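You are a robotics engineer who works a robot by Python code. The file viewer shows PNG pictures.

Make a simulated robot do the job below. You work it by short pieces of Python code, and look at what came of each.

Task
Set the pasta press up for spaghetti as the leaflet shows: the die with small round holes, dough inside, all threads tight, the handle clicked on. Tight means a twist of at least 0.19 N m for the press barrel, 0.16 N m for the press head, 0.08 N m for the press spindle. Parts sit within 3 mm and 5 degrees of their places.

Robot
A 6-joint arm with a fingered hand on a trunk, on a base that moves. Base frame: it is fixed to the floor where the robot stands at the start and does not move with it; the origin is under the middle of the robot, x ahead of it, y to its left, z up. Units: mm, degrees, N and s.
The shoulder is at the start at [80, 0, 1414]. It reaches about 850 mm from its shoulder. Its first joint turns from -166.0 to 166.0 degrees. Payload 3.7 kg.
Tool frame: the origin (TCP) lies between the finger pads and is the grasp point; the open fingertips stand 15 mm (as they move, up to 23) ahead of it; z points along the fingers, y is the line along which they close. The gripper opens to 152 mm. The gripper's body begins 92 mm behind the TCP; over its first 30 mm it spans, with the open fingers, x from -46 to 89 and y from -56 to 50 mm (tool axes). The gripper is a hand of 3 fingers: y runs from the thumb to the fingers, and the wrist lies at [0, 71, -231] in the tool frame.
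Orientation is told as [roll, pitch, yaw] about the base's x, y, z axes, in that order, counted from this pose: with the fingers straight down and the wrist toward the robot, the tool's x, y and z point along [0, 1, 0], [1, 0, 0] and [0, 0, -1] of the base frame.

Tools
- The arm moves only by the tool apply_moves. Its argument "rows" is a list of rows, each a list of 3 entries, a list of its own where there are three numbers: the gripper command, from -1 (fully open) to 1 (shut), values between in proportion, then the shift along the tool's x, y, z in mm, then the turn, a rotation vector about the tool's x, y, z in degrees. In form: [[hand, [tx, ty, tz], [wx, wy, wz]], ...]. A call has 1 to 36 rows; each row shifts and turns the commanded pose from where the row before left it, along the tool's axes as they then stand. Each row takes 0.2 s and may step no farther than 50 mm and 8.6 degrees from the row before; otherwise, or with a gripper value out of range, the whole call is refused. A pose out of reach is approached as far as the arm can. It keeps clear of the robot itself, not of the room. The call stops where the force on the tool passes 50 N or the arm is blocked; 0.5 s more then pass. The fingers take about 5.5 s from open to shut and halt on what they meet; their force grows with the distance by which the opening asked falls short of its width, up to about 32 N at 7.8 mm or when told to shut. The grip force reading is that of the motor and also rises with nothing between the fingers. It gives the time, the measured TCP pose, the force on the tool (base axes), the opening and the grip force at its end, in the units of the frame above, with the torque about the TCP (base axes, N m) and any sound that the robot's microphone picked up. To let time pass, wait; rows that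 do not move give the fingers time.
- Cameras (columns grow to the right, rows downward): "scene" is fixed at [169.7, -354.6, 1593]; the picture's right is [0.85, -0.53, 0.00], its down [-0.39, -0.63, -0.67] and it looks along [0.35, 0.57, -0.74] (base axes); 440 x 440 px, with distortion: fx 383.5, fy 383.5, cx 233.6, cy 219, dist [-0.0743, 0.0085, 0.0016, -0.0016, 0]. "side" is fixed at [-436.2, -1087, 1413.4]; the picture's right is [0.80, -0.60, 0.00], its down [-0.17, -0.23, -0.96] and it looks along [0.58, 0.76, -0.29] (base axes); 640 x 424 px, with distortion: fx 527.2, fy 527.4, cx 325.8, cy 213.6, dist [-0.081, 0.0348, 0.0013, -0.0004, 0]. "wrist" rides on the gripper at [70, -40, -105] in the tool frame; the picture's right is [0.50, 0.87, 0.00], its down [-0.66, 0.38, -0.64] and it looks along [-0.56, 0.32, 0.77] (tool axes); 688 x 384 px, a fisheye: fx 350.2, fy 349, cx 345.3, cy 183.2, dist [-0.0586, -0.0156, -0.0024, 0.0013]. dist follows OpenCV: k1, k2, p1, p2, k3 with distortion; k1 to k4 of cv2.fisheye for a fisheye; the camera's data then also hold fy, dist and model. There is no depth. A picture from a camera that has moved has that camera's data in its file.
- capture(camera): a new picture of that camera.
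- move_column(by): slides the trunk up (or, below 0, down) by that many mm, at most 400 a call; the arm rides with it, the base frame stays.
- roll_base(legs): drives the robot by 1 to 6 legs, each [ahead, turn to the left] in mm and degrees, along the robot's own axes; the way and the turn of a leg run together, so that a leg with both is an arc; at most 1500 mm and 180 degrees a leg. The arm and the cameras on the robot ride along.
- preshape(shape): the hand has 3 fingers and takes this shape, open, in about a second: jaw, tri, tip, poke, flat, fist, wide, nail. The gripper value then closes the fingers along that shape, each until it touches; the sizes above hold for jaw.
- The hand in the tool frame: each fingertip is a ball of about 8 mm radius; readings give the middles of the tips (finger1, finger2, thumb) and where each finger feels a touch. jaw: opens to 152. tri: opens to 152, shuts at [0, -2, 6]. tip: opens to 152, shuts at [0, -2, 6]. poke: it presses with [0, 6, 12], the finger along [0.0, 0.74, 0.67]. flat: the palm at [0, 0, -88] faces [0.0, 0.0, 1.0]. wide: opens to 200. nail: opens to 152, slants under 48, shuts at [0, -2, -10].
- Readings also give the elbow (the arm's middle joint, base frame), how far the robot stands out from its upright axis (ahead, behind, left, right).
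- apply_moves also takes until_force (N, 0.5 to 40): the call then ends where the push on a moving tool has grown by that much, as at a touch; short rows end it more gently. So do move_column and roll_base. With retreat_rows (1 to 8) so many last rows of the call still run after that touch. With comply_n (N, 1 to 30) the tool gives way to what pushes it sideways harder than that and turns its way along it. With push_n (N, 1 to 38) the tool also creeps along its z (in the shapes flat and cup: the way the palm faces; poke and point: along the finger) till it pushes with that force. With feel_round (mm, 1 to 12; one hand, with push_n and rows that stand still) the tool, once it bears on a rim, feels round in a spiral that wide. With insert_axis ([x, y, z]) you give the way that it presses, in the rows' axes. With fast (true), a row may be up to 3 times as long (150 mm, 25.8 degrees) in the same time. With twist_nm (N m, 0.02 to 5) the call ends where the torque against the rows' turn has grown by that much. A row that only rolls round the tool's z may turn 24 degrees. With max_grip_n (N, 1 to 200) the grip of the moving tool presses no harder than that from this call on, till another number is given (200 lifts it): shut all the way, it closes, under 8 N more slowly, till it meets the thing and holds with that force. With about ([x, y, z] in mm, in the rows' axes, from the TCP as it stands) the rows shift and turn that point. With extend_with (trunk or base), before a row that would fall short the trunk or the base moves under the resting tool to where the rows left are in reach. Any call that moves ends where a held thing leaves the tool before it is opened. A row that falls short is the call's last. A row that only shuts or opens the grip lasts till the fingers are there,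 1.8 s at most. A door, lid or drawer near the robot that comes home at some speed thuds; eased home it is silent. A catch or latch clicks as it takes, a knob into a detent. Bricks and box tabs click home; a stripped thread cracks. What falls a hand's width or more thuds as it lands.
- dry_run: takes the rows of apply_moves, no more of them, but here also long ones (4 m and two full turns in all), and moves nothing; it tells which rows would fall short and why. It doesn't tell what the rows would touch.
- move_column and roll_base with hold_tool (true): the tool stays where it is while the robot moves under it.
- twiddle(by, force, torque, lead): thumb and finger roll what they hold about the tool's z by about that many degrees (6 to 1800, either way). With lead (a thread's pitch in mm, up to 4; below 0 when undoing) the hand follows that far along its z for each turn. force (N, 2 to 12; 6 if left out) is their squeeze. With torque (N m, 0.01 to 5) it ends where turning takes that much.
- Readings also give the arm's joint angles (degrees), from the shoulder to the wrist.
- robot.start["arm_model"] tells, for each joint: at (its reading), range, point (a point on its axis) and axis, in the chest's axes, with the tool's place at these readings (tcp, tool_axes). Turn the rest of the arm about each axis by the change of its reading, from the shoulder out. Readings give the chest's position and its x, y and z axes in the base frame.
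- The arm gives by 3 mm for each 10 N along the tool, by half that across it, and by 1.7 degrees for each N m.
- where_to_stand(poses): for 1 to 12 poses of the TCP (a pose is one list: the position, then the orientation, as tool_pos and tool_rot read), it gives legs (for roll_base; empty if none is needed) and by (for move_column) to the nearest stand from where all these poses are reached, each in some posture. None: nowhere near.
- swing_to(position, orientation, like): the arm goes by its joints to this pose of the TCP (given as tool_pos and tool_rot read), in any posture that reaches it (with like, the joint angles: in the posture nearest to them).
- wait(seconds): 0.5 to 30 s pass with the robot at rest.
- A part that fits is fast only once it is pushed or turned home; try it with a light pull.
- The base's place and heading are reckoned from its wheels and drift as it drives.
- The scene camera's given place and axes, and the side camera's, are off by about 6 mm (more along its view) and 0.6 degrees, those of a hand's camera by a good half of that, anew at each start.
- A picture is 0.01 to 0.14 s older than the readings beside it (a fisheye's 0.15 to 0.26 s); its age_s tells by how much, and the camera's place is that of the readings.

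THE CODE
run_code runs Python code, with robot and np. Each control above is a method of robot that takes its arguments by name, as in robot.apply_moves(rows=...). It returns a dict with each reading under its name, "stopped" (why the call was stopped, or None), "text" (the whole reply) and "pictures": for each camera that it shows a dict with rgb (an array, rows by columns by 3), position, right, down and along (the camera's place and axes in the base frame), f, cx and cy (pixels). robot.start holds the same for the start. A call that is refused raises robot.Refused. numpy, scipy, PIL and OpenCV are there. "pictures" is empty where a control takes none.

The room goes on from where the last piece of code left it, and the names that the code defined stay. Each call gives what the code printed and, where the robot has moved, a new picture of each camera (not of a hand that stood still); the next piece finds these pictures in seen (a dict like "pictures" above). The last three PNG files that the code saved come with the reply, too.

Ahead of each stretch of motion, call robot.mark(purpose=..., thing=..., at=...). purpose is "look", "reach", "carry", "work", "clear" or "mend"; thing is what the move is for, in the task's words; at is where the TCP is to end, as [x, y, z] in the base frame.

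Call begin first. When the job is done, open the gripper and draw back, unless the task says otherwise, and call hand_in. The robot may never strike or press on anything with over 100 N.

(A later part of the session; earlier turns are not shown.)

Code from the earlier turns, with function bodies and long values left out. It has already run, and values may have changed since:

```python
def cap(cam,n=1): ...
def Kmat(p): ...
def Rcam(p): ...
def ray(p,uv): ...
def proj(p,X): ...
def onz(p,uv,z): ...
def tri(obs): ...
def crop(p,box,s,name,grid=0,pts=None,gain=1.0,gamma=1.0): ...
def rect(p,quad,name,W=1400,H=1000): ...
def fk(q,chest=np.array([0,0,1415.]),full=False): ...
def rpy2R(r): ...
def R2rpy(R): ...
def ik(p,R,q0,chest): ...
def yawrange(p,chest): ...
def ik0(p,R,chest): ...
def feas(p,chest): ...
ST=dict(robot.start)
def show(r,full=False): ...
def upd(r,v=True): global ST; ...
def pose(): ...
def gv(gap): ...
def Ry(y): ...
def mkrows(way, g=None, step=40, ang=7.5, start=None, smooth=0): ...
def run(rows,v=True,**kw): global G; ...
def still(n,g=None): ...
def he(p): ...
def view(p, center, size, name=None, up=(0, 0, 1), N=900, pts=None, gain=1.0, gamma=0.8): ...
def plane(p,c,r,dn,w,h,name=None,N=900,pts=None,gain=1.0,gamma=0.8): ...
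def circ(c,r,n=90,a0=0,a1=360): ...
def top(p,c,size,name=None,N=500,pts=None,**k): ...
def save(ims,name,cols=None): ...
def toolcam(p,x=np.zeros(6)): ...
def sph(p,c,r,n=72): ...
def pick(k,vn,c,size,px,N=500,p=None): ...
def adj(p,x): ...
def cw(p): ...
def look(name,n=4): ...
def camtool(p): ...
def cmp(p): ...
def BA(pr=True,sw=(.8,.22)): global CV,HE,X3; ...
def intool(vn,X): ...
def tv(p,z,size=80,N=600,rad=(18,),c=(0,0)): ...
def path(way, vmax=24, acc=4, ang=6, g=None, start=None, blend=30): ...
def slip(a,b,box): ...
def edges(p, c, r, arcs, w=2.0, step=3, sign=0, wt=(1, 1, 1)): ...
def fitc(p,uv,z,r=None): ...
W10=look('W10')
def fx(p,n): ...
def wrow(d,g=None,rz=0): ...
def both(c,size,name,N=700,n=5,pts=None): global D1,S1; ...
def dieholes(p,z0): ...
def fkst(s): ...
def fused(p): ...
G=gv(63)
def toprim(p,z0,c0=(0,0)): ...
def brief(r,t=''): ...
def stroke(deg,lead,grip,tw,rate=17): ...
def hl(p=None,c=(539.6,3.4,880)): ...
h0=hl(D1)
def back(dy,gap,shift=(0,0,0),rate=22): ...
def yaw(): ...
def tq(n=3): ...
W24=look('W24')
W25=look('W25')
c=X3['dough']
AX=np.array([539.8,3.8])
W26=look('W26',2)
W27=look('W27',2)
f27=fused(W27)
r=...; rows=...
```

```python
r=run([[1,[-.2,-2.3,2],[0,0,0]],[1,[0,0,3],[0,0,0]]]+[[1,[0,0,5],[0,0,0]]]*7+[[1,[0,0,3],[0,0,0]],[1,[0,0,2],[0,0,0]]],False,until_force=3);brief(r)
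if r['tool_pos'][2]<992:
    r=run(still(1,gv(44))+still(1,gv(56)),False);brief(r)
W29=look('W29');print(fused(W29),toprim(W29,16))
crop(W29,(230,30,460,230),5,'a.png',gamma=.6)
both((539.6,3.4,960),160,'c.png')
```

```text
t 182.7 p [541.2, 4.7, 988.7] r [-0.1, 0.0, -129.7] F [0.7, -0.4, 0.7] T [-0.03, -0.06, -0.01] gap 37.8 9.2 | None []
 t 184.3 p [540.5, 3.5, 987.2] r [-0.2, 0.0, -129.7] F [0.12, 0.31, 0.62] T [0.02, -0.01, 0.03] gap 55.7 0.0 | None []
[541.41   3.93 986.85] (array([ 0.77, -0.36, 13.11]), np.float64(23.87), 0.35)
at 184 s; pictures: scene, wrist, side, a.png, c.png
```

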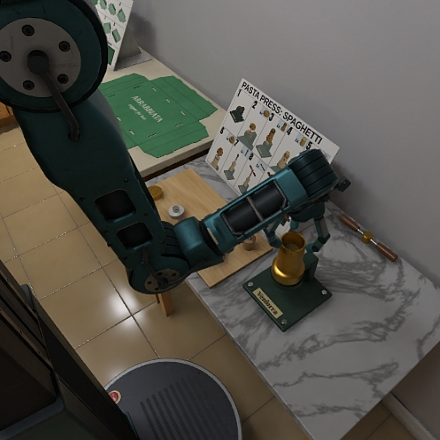

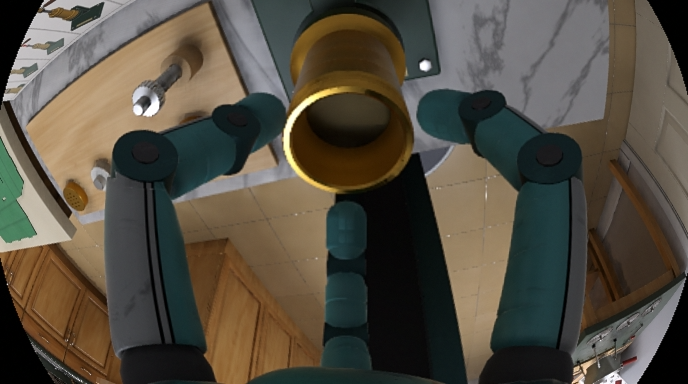

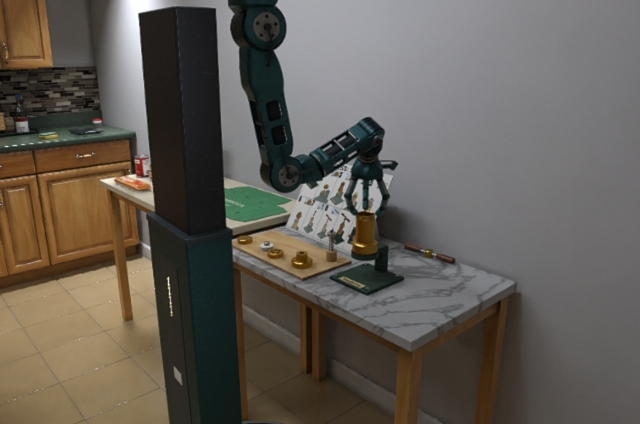

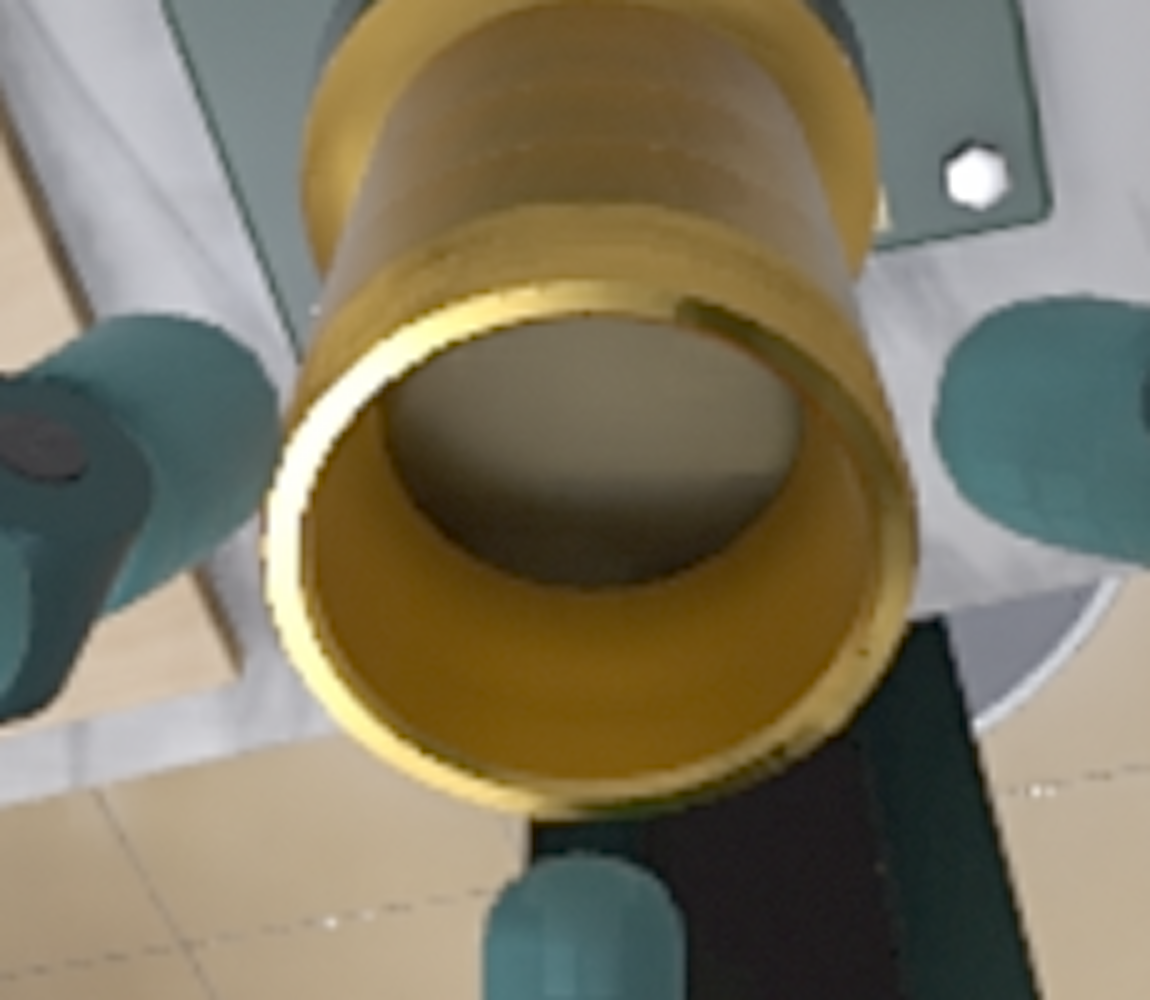

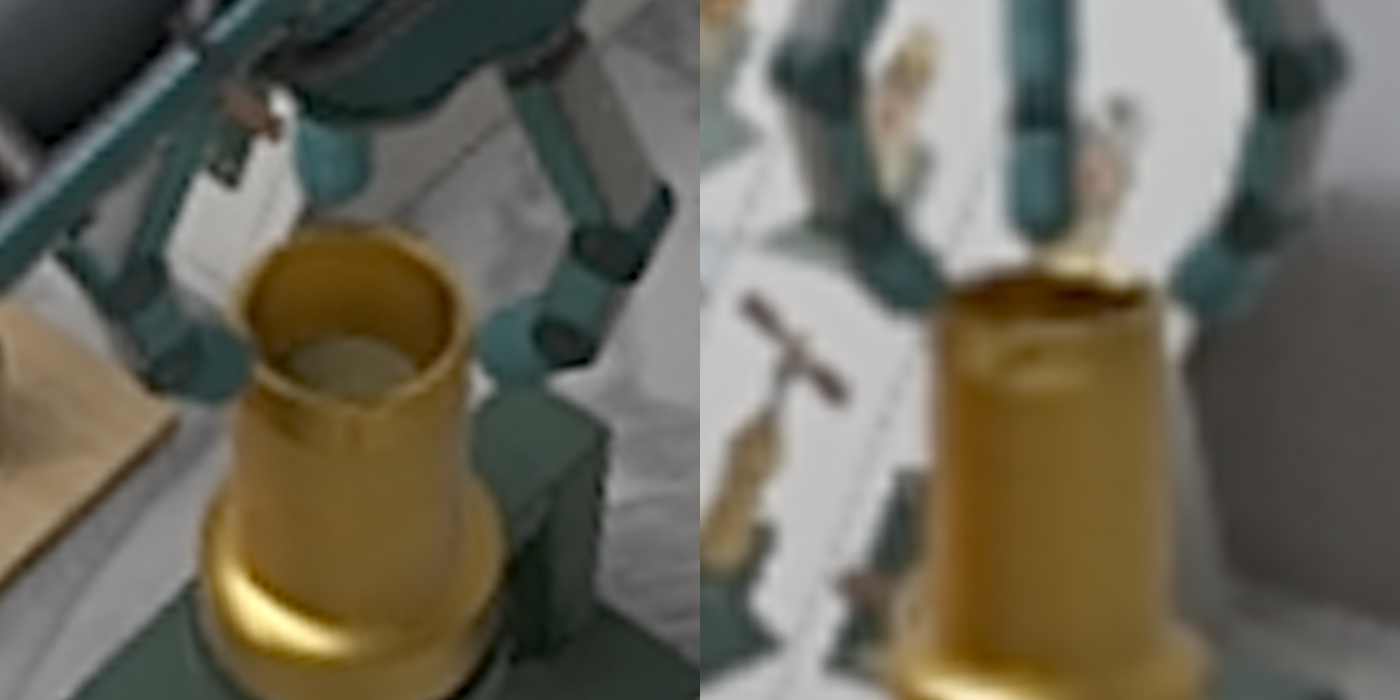

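```python
robot.mark(purpose='reach',thing='piston',at=[426.7,379.7,803])
rows=path([((538,15,1010),None),((450,320,940),Ry(-104)),((426.7,379.7,865),Ry(-98)),((426.7,379.7,822),None)],vmax=34,acc=7,blend=20,g=gv(36),start=(fused(W29),pose()[1]))
rows[0][0]=rows[1][0]=rows[2][0]=G
print(len(rows),robot.dry_run(rows=rows+[[G,[0,0,22],[0,0,0]]])['text'])
r=run(rows,False);brief(r)
W30=look('W30');cmp(W30);print(fused(W30))
c=X3['piston']
top(cw(W30),c,70,'a.png',N=900,pts=np.r_[circ(c,9),circ(c-[0,0,11],22.3),circ(c-[0,0,27.5],22.3),circ(c-[0,0,11],9)],gamma=1.1)
view(cw(W10),c-[0,0,12],70,'b.png',N=600,gamma=1)
```

```text
19 every row is in reach
fingertips at the last pose, as now bent (base frame): [[458.0, 357.0, 794.0], [395.0, 367.0, 794.0], [434.0, 416.0, 794.0]]
 t 188.5 p [426.1, 379.7, 819.6] r [0.4, 0.0, -98.4] F [-0.2, -0.4, 0.7] T [-0.04, 0.01, 0.0] gap 36.3 0.0 | None []
read [426.1 379.7 819.6] [0.4, 0.0, -98.4] cam [426.17 379.99 821.01] [  0.46   0.04 -98.31] fk [423.57 380.89 821.14] [  0.39   0.01 -98.3 ]
[426.37 379.54 820.22]
at 189 s; pictures: scene, wrist, side, a.png, b.png
```

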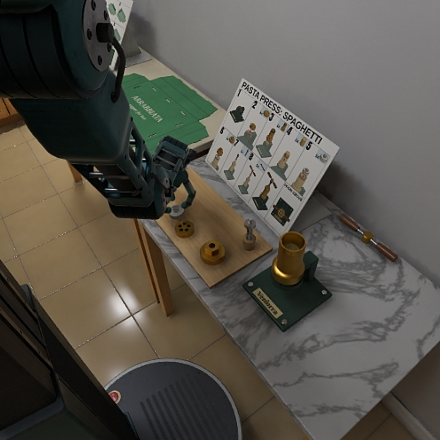

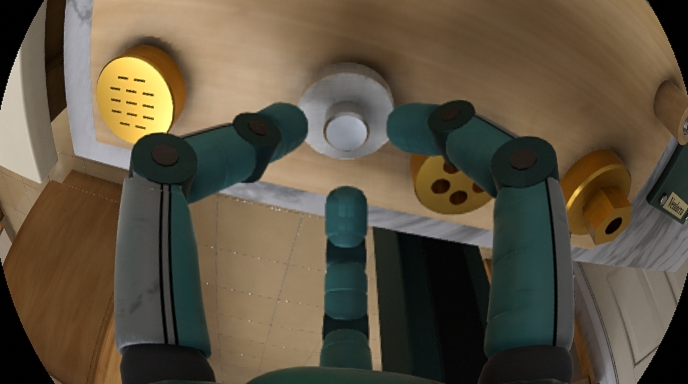

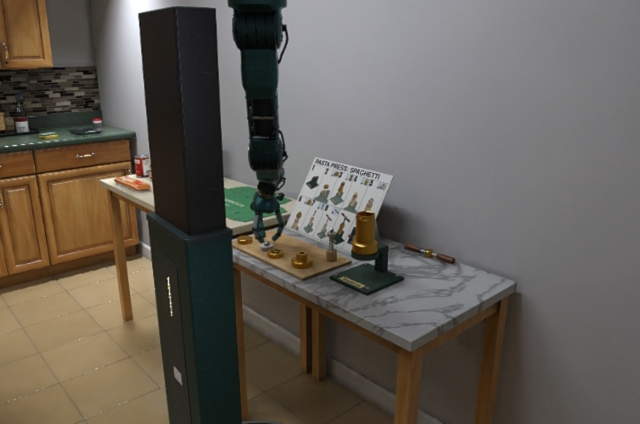

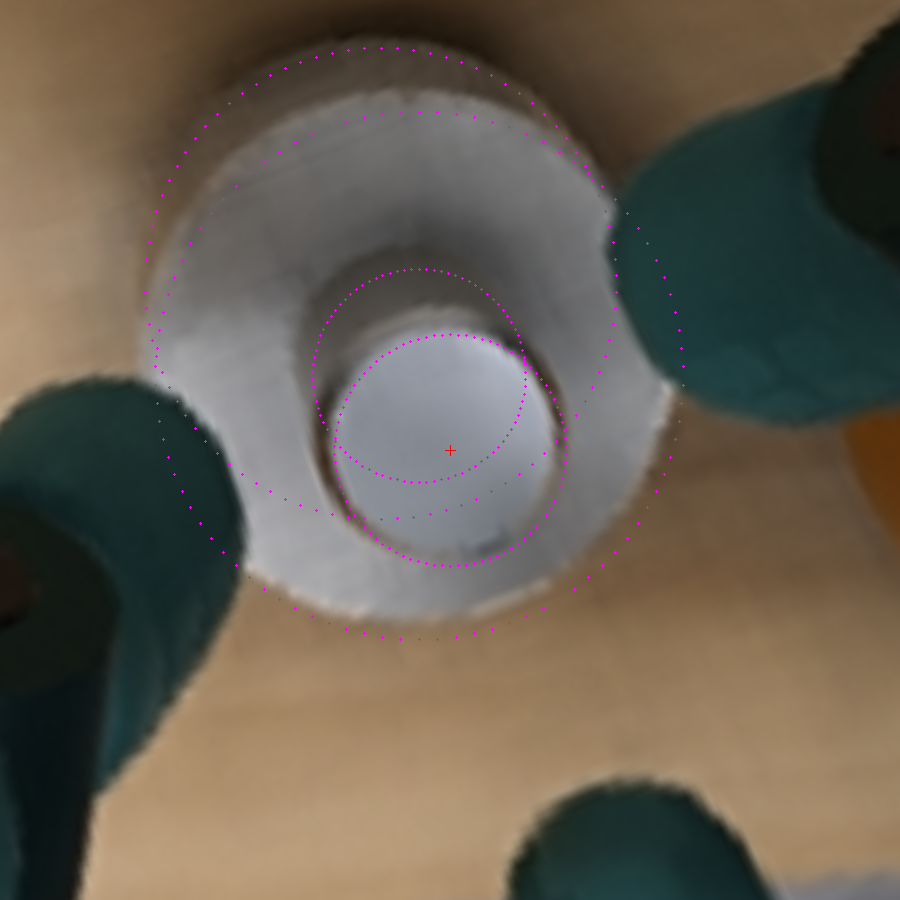

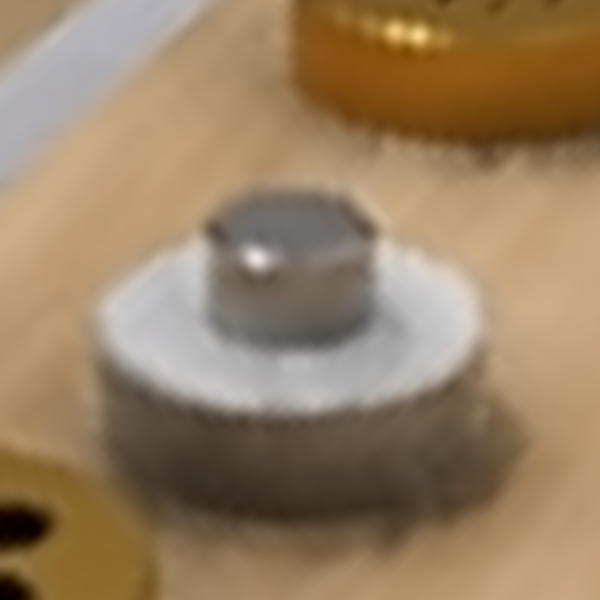

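```python
g=gv(30)
r=run([wrow((1.2,.3,-5),g),wrow((0,0,-5),g),wrow((0,0,-4),g)]+[wrow((0,0,-1.5),g)]*6+[wrow((0,0,.3),g)],False,until_force=2.5,retreat_rows=1);print(r['text'])
r=run(still(5,1),max_grip_n=14)
W31=look('W31',2)
robot.mark(purpose='carry',thing='piston',at=[540,3.8,985])
r=run([[1,[0,0,-d],[0,0,0]] for d in(2,3,4,3)]+still(2))
W32=look('W32',3);print(fused(W31),fused(W32))
save([tv(p,15,70,N=700,rad=(22.5,10)) for p in(W31,W32)],'a.png')
```

```text
clock: 190.8
tool_pos: [429.0, 380.9, 803.1]
tool_rot: [0.4, 0.0, -98.4]
ft_force: [-0.2, -0.5, 0.1]
ft_torque: [0.0, 0.02, 0.03]
finger_gap: 29.3
finger_force: 0.1
shape: tip
fingertips: [[20.1, 10.9, 6.3], [-19.7, 10.9, 6.2], [0.1, -23.3, 5.7]]
touch: [-, [-20.4, 7.5, 16.4], -]
joint angles: [-54.5, 20.3, 0.0, 47.4, 30.1, -34.4, 133.1]
elbow: [285.1, 125.0, 1167.5]
joints allow a turn about the tool's z of: [20.0, -40.0]
a touch in row 8; it went on from row 10
trunk travel left (down, up): [-835.0, 5.0]
robot x, y, heading: [116.0, 2.0, 0.5]
stands out: [413.0, 268.0, 448.0, 304.0]
chest position: [116.9, 0.1, 1475.5]
chest axes: [[1.0, 0.0076, 0.0001], [-0.0076, 1.0, 0.0], [-0.0001, 0.0, 1.0]]
{'stopped': None, 'clock': 192.8, 'tool_pos': [429.0, 381.0, 802.9], 'tool_rot': [0.4, 0.0, -98.4], 'ft_force': [0.3, 0.0, -0.4], 'mean force': [0.02, -0.2, 0.44], 'ft_torque': [0.04, 0.02, -0.02], 'finger_gap': 17.7, 'finger_force': 14.2, 'fingertips': [[12.8, 8.5, 6.3], [-13.8, 8.0, 5.2], [0.2, -13.8, 4.9]], 'touch': [[7.6, 5.9, 6.0], [-10.0, 5.8, 5.6], [0.1, -7.0, 4.6]], 'joint angles': [-54.5, 20.3, 0.0, 47.3, 30.2, -34.4, 133.1], "joints allow a turn about the tool's z of": [20.0, -40.0], 'trunk travel left (down, up)': [-835.0, 5.0]}
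{'stopped': None, 'clock': 194.1, 'tool_pos': [429.5, 381.8, 816.2], 'tool_rot': [0.4, 0.0, -98.4], 'ft_force': [0.1, 0.4, 0.4], 'mean force': [0.39, -0.23, -0.91], 'ft_torque': [0.0, 0.02, 0.01], 'finger_gap': 17.7, 'finger_force': 14.0, 'fingertips': [[12.8, 8.5, 6.3], [-13.8, 8.0, 5.2], [0.2, -13.8, 4.9]], 'touch': [[7.3, 6.1, 6.3], [-10.2, 6.4, 5.9], [0.3, -7.6, 5.1]], 'joint angles': [-54.4, 18.6, 0.0, 53.1, 27.5, -38.1, 136.3], "joints allow a turn about the tool's z of": [20.0, -50.0], 'trunk travel left (down, up)': [-835.0, 5.0]}
[428.84 381.57 803.61] [429.64 381.27 816.27]
at 194 s; pictures: scene, wrist, side, a.png
```

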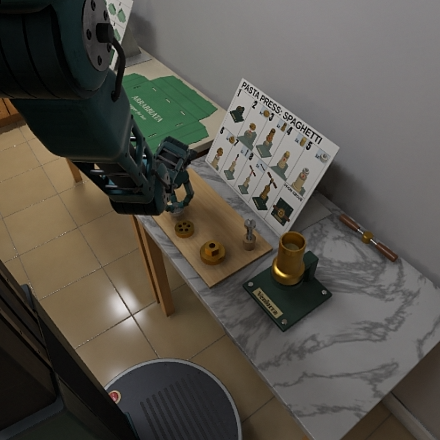

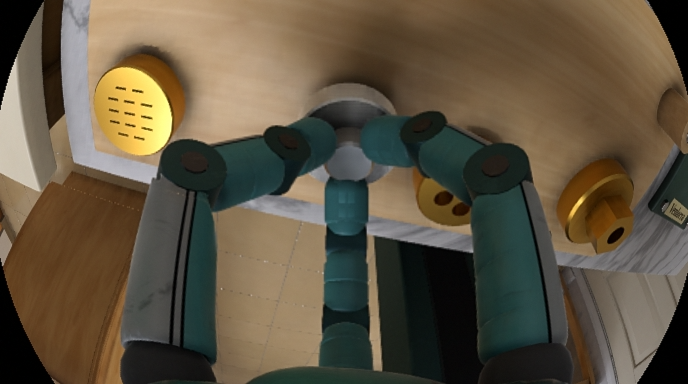

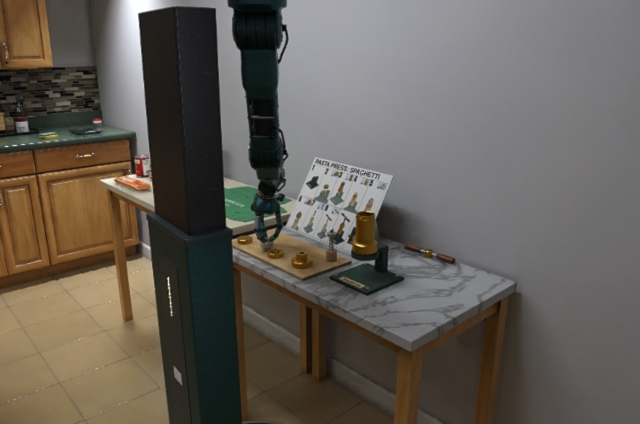

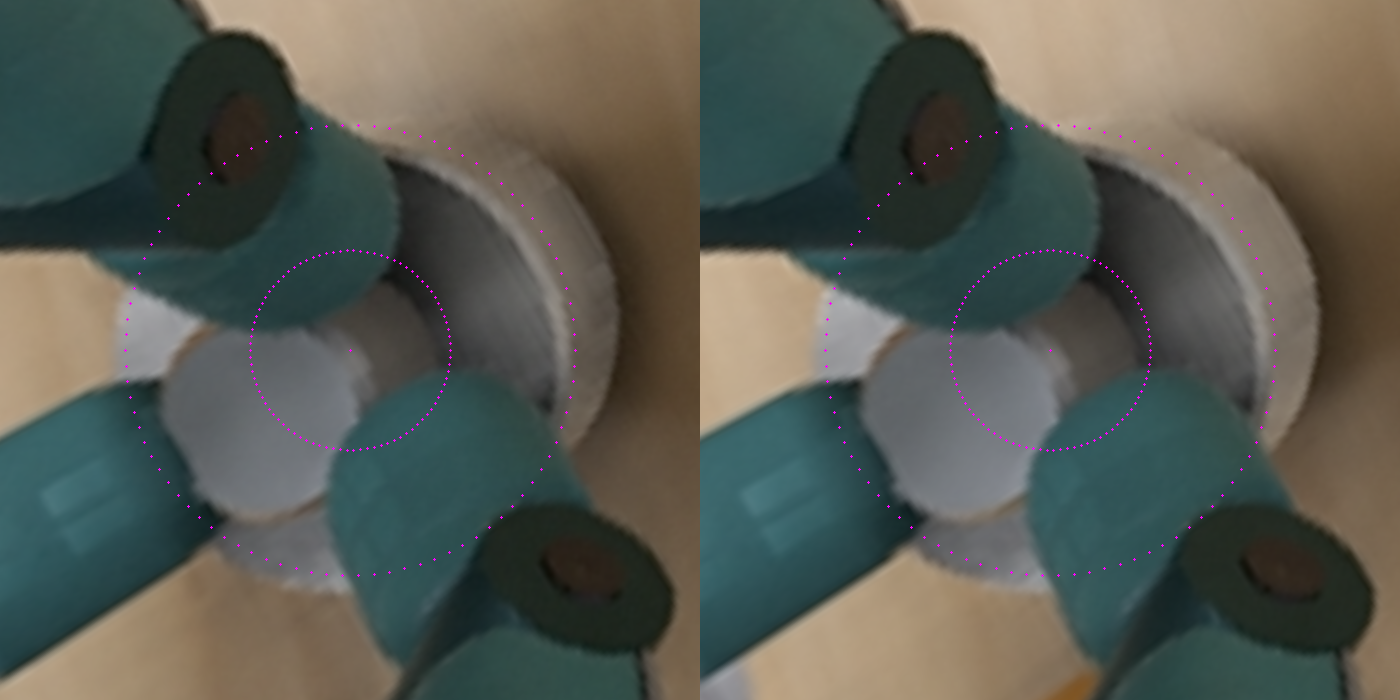

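```python
rows=path([((432,375,900),Ry(-101)),((505,130,1025),Ry(-122)),((542.6,4.4,1025),Ry(-130)),((542.6,4.4,1010),None)],vmax=26,acc=4,blend=22,start=(fused(W32),pose()[1]))
print(len(rows),robot.dry_run(rows=rows)['text'])
r=run(rows,False);brief(r)
W33=look('W33');print(fused(W33))
def rv(p,z,size,name,pts,N=1000,gamma=.6): return plane(adj(toolcam(p),HE),(0,0,z),(-.5,-.866,0),(.866,-.5,0),size,size,name,N=N,pts=pts,gamma=gamma)
rv(W33,38,90,'b.png',np.r_[circ((-1.1,1.7,30),22.5),circ((-1.1,1.7,38),26.6),circ((-1.1,1.7,38),23.8)])
rv(W29,14.5,90,'a.png',np.r_[circ((0,0,14.5),26.6),circ((0,0,14.5),23.8)])
both((539.6,3.4,980),140,'c.png')
```

```text
25 every row is in reach
fingertips at the last pose, as now bent (base frame): [[550.0, -10.0, 1003.0], [529.0, 7.0, 1004.0], [554.0, 15.0, 1004.0]]
 t 199.6 p [545.7, 2.5, 1010.5] r [-0.2, -0.2, -129.9] F [-0.4, 0.3, -0.9] T [0.04, -0.03, -0.01] gap 17.2 13.7 | None []
[ 545.3     3.31 1010.56]
at 200 s; pictures: scene, wrist, side, b.png, a.png, c.png
```

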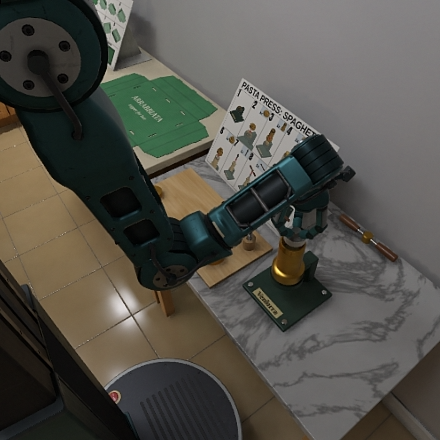

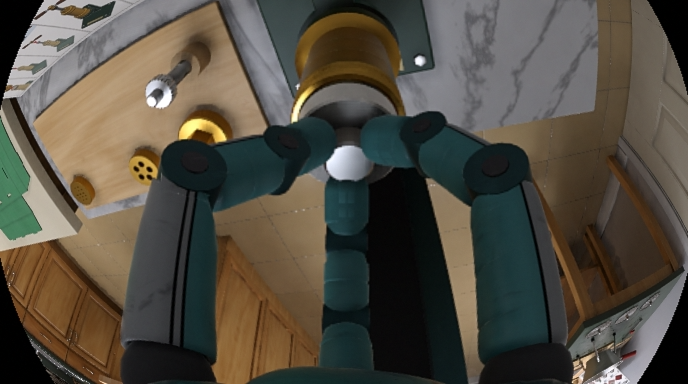

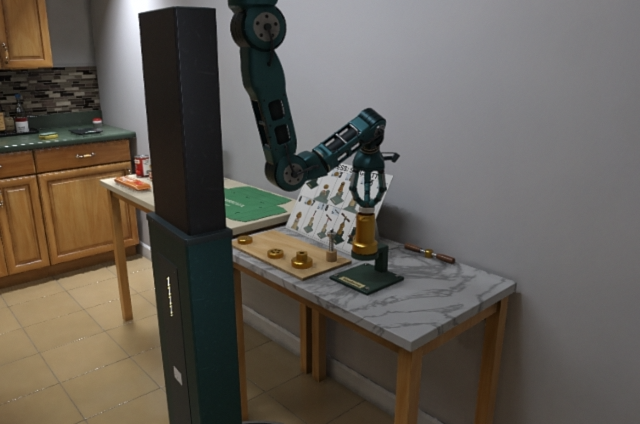

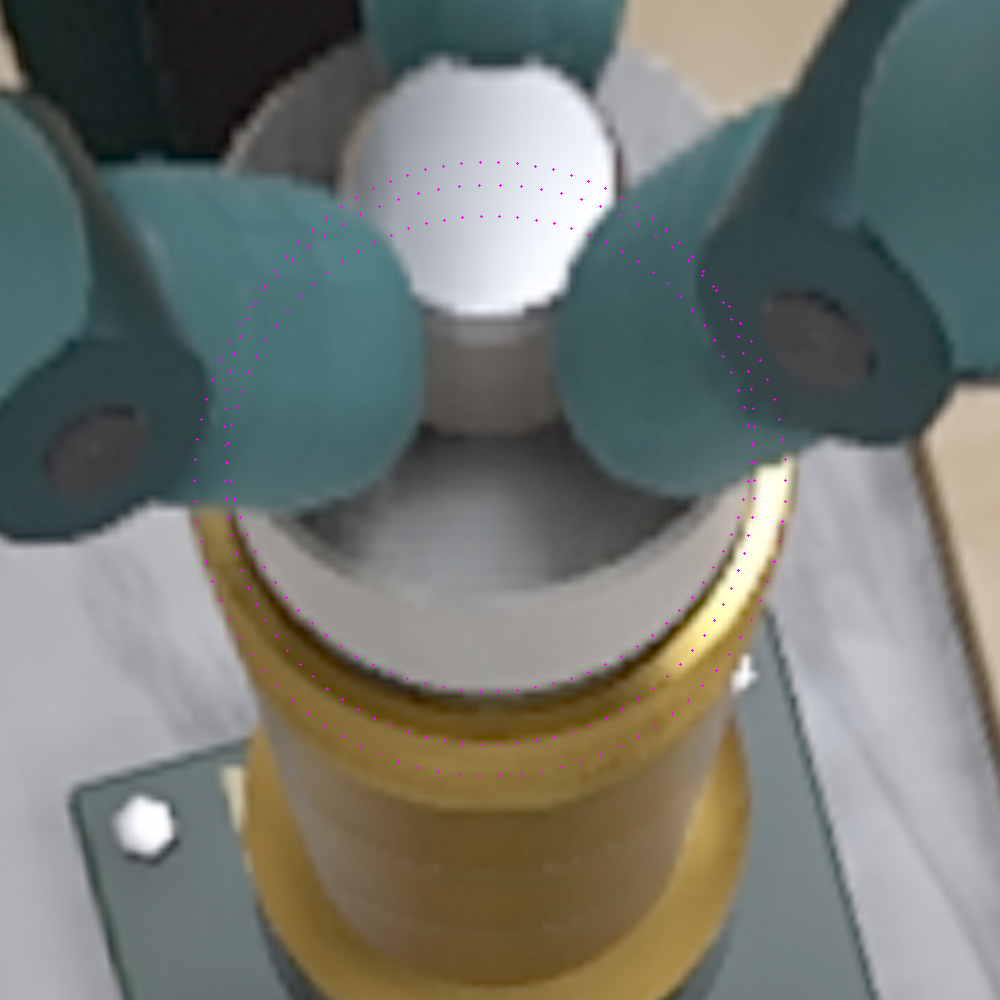

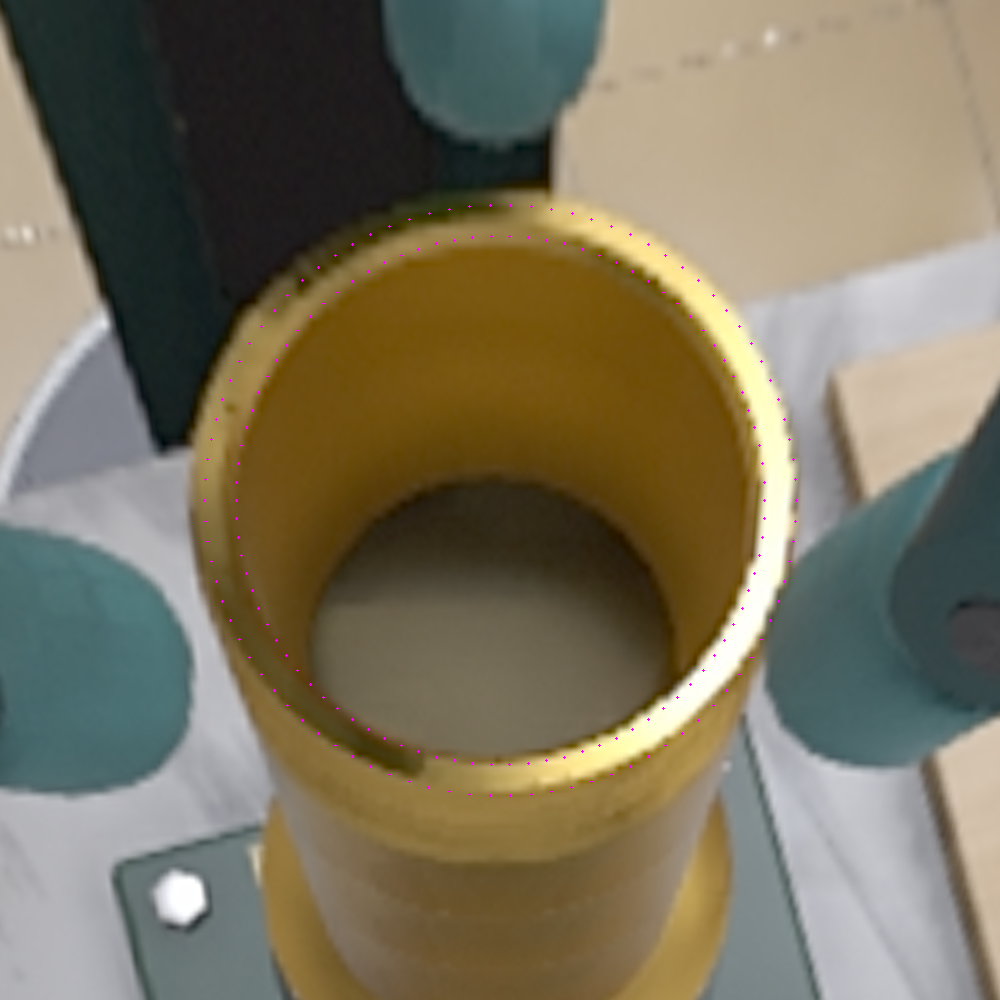

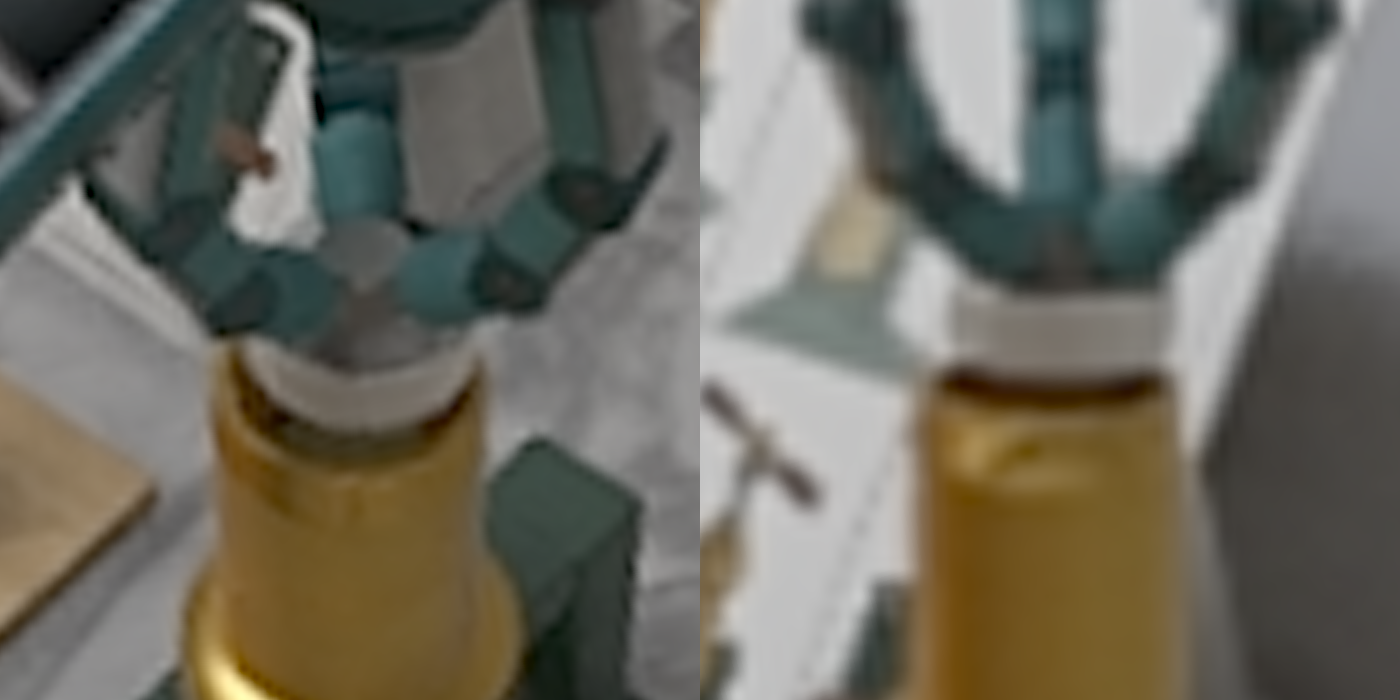

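```python
r=run([wrow((-2.9,.8,-2)),wrow((0,0,-3))]+[wrow((0,0,-2))]*9,False,until_force=2.5);print(r['text'])
W34=look('W34');print(fused(W34))
rv(W34,fused(W34)[2]-972.3,90,'b.png',np.r_[circ((-1.1,1.7,16),22.5),circ((-1.1,1.7,fused(W34)[2]-972.3),26.9)])
both((539.6,3.4,980),140,'c.png')
```

```text
clock: 201.2
tool_pos: [542.2, 5.9, 1001.7]
tool_rot: [-0.1, -0.2, -129.9]
ft_force: [1.0, -0.4, -0.1]
ft_torque: [-0.03, -0.01, 0.02]
finger_gap: 17.1
finger_force: 13.8
shape: tip
fingertips: [[12.8, 8.5, 6.3], [-13.8, 8.0, 5.2], [0.2, -13.8, 4.9]]
touch: [[7.9, 5.7, 6.1], [-9.2, 5.5, 4.5], [-0.4, -8.0, 5.3]]
joint angles: [9.8, 3.6, 0.0, 115.5, 33.6, -95.2, 131.0]
elbow: [254.9, -10.1, 1136.2]
joints allow a turn about the tool's z of: [40.0, -30.0]
trunk travel left (down, up): [-835.0, 5.0]
robot x, y, heading: [116.0, 2.0, 0.5]
stands out: [532.0, 268.0, 304.0, 304.0]
chest position: [117.1, -0.2, 1475.5]
chest axes: [[1.0, 0.0075, -0.0001], [-0.0075, 1.0, 0.0002], [0.0001, -0.0002, 1.0]]
stopped in row 6: the force on the tool changed by as much as was asked; the commanded pose now lies on the row's line, as far along as the tool got
[ 541.73    5.3  1001.72]
at 201 s; pictures: scene, wrist, side, b.png, c.png
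```

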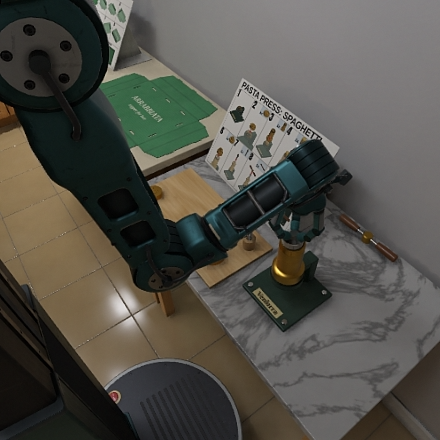

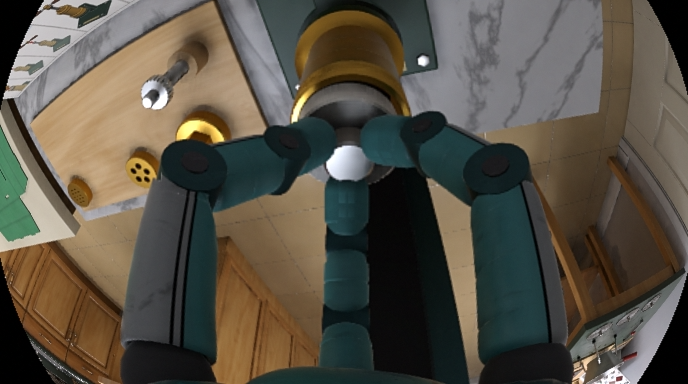

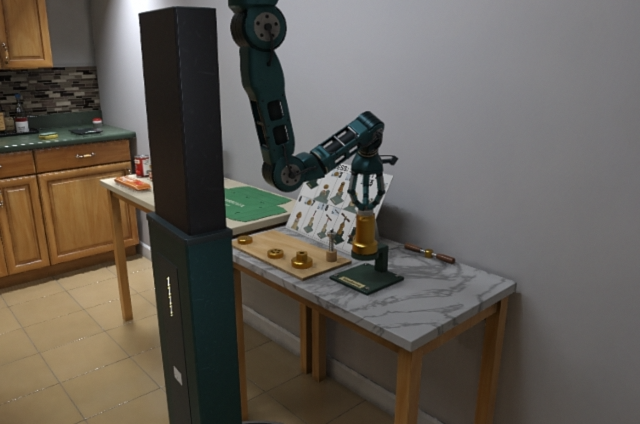

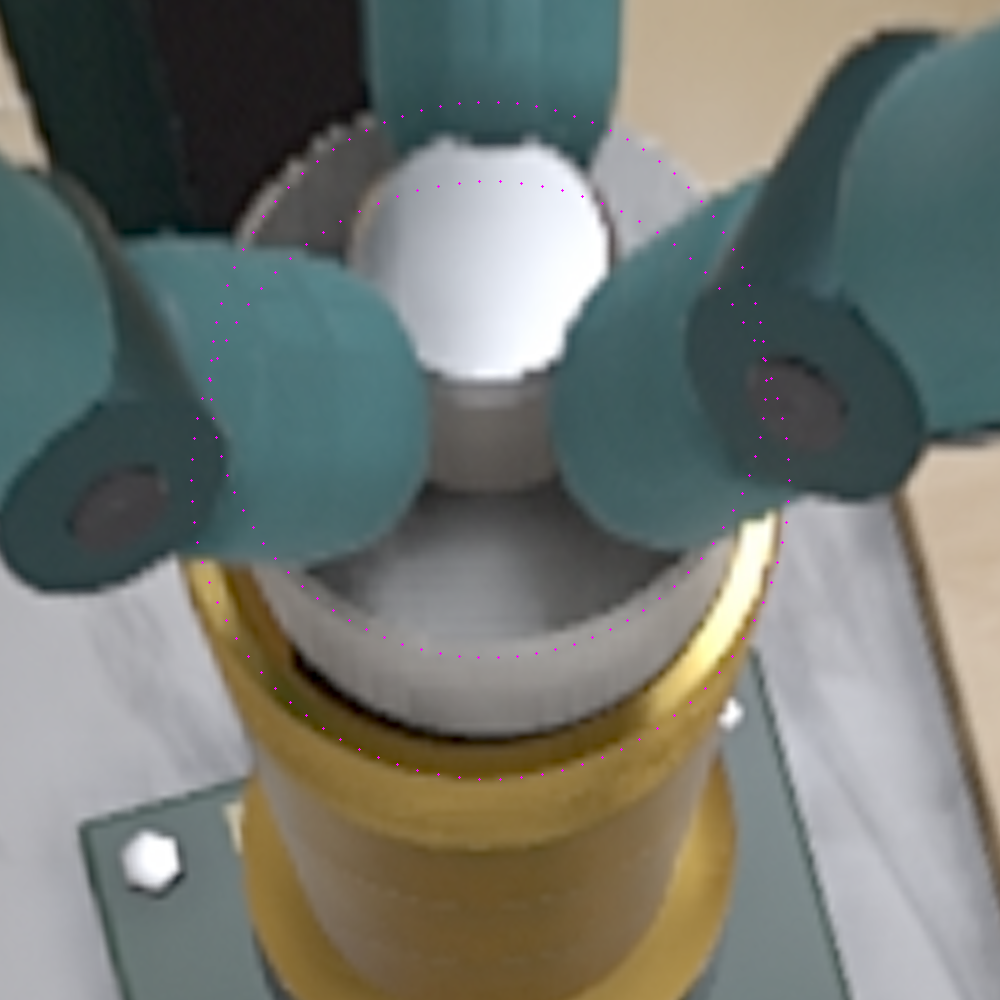

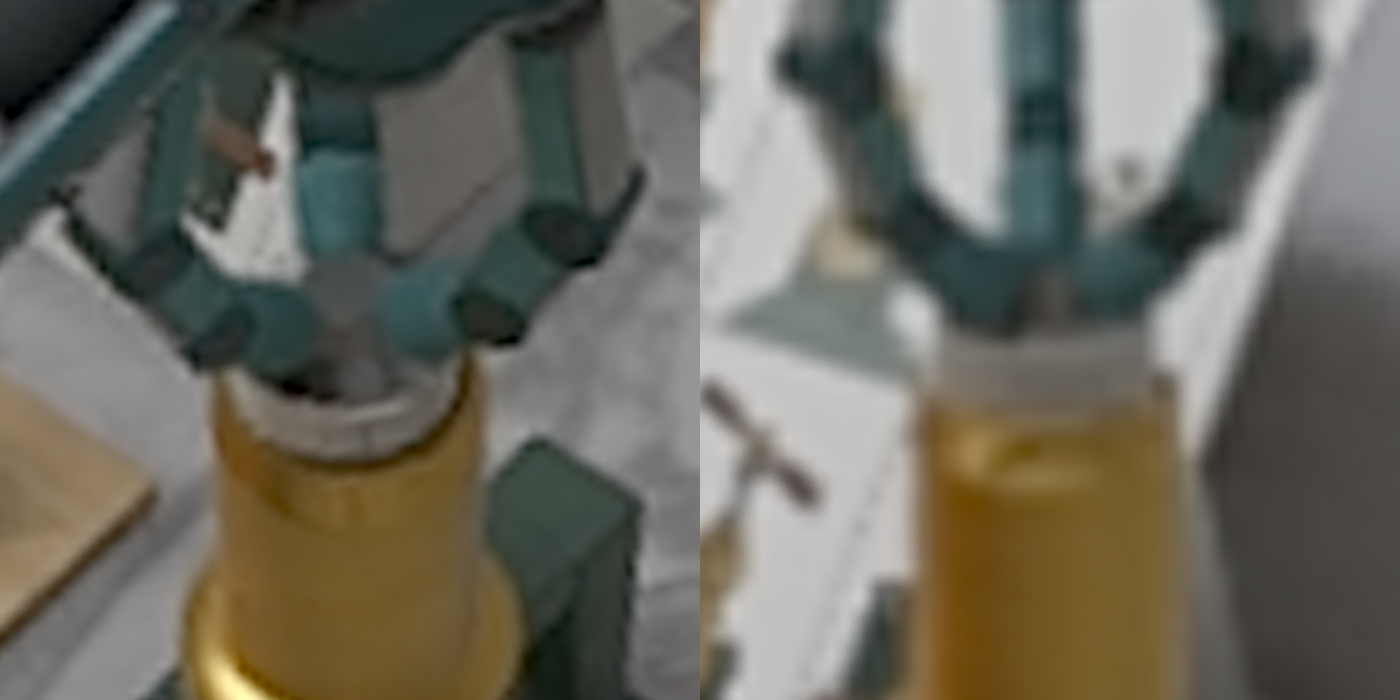

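```python
r=run([wrow((0.1,-1.2,0))]+[wrow((0,0,-1.5))]*9,False,until_force=3);brief(r)
W35=look('W35');print(fused(W35))
rv(W35,fused(W35)[2]-972.3,90,'b.png',np.r_[circ((-1.1,1.7,16),22.5),circ((-1.1,1.7,fused(W35)[2]-972.3),26.9)])
```

```text
t 203.8 p [543.1, 4.2, 987.9] r [-0.1, -0.2, -129.9] F [0.8, 0.0, -0.5] T [0.01, 0.0, -0.02] gap 17.6 13.8 | None []
[542.75   4.55 988.27]
at 204 s; pictures: scene, wrist, side, b.png
```

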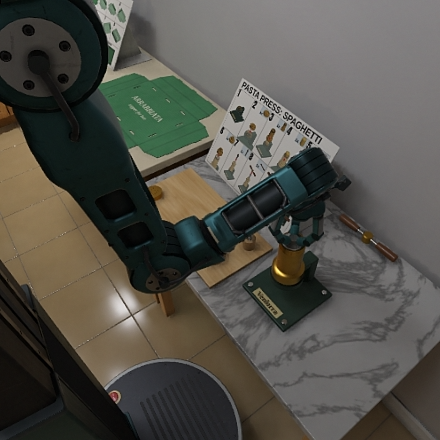

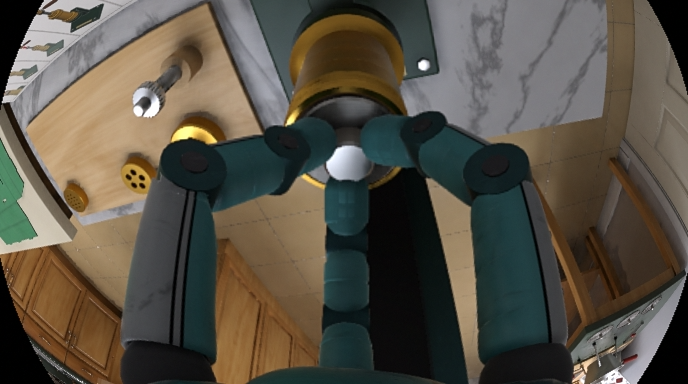

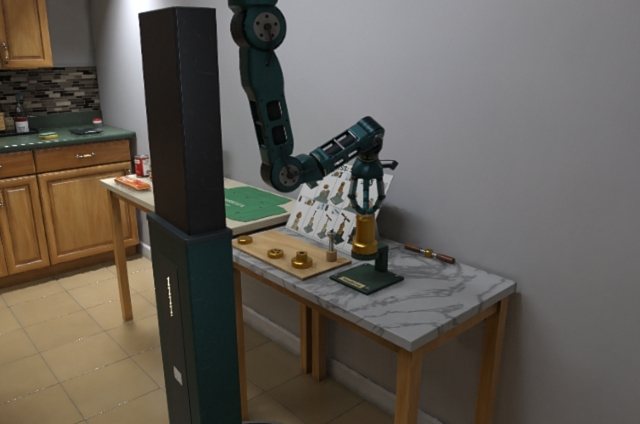

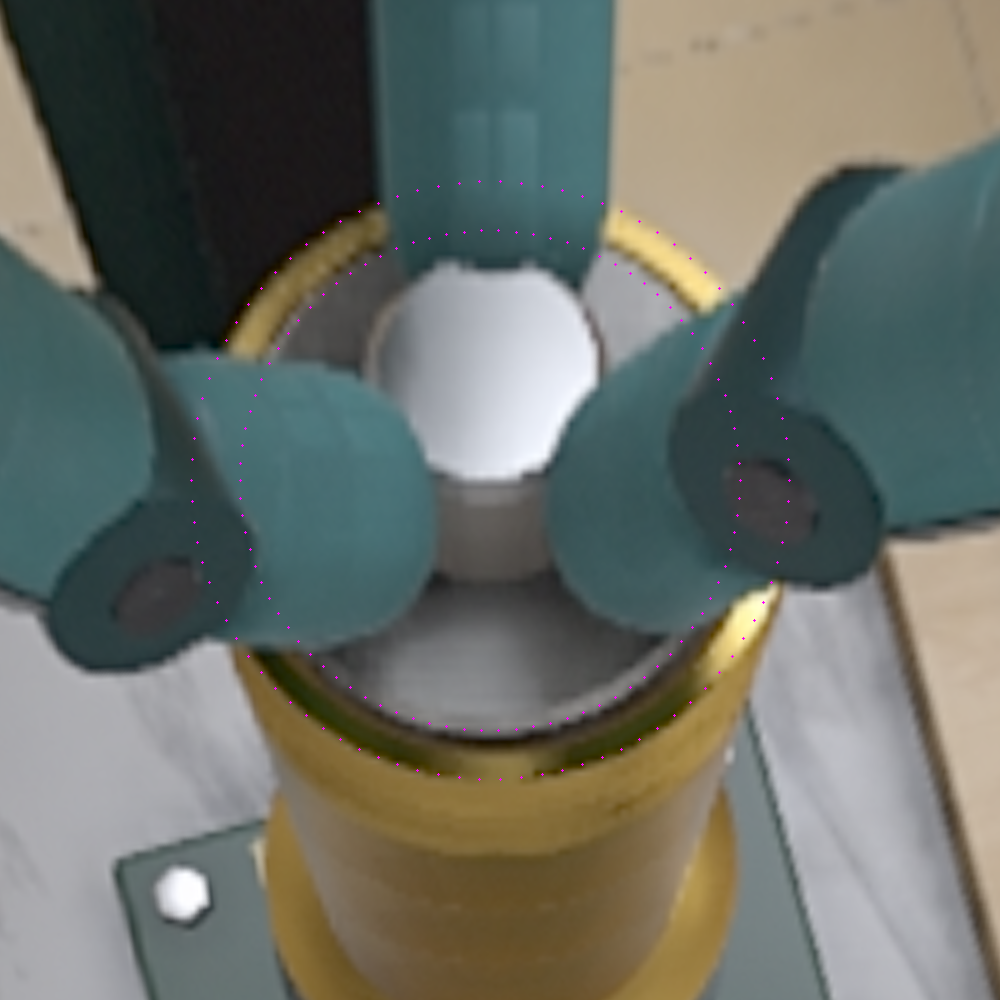

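```python
r=run([wrow((0,0,-1.0))]+still(1,gv(26))+[wrow((0,0,3),gv(45)),wrow((0,0,6),gv(60)),wrow((0,0,8),gv(80))],False);brief(r)
W36=look('W36');f=fused(W36);print(f)
zt=f[2]-972.3
rv(W36,zt,90,'b.png',np.r_[circ((-1.1,1.7,zt+4),9),circ((-1.1,1.7,zt+18),22.5),circ((-1.1,1.7,zt),26.9)])
both((539.6,3.4,970),140,'c.png')
view(cw(W25),X3['head']-[0,0,20],100,'a.png',N=700,pts=np.vstack([circ((443.9,193.8,z),32.5) for z in(772.8,792)]))
```

```text
t 205.8 p [540.5, 4.6, 1005.2] r [-0.1, -0.2, -129.9] F [-0.2, 0.1, 0.5] T [0.02, -0.02, 0.03] gap 71.6 0.1 | None []
[ 540.58    4.72 1004.62]
at 206 s; pictures: scene, wrist, side, b.png, c.png, a.png
```

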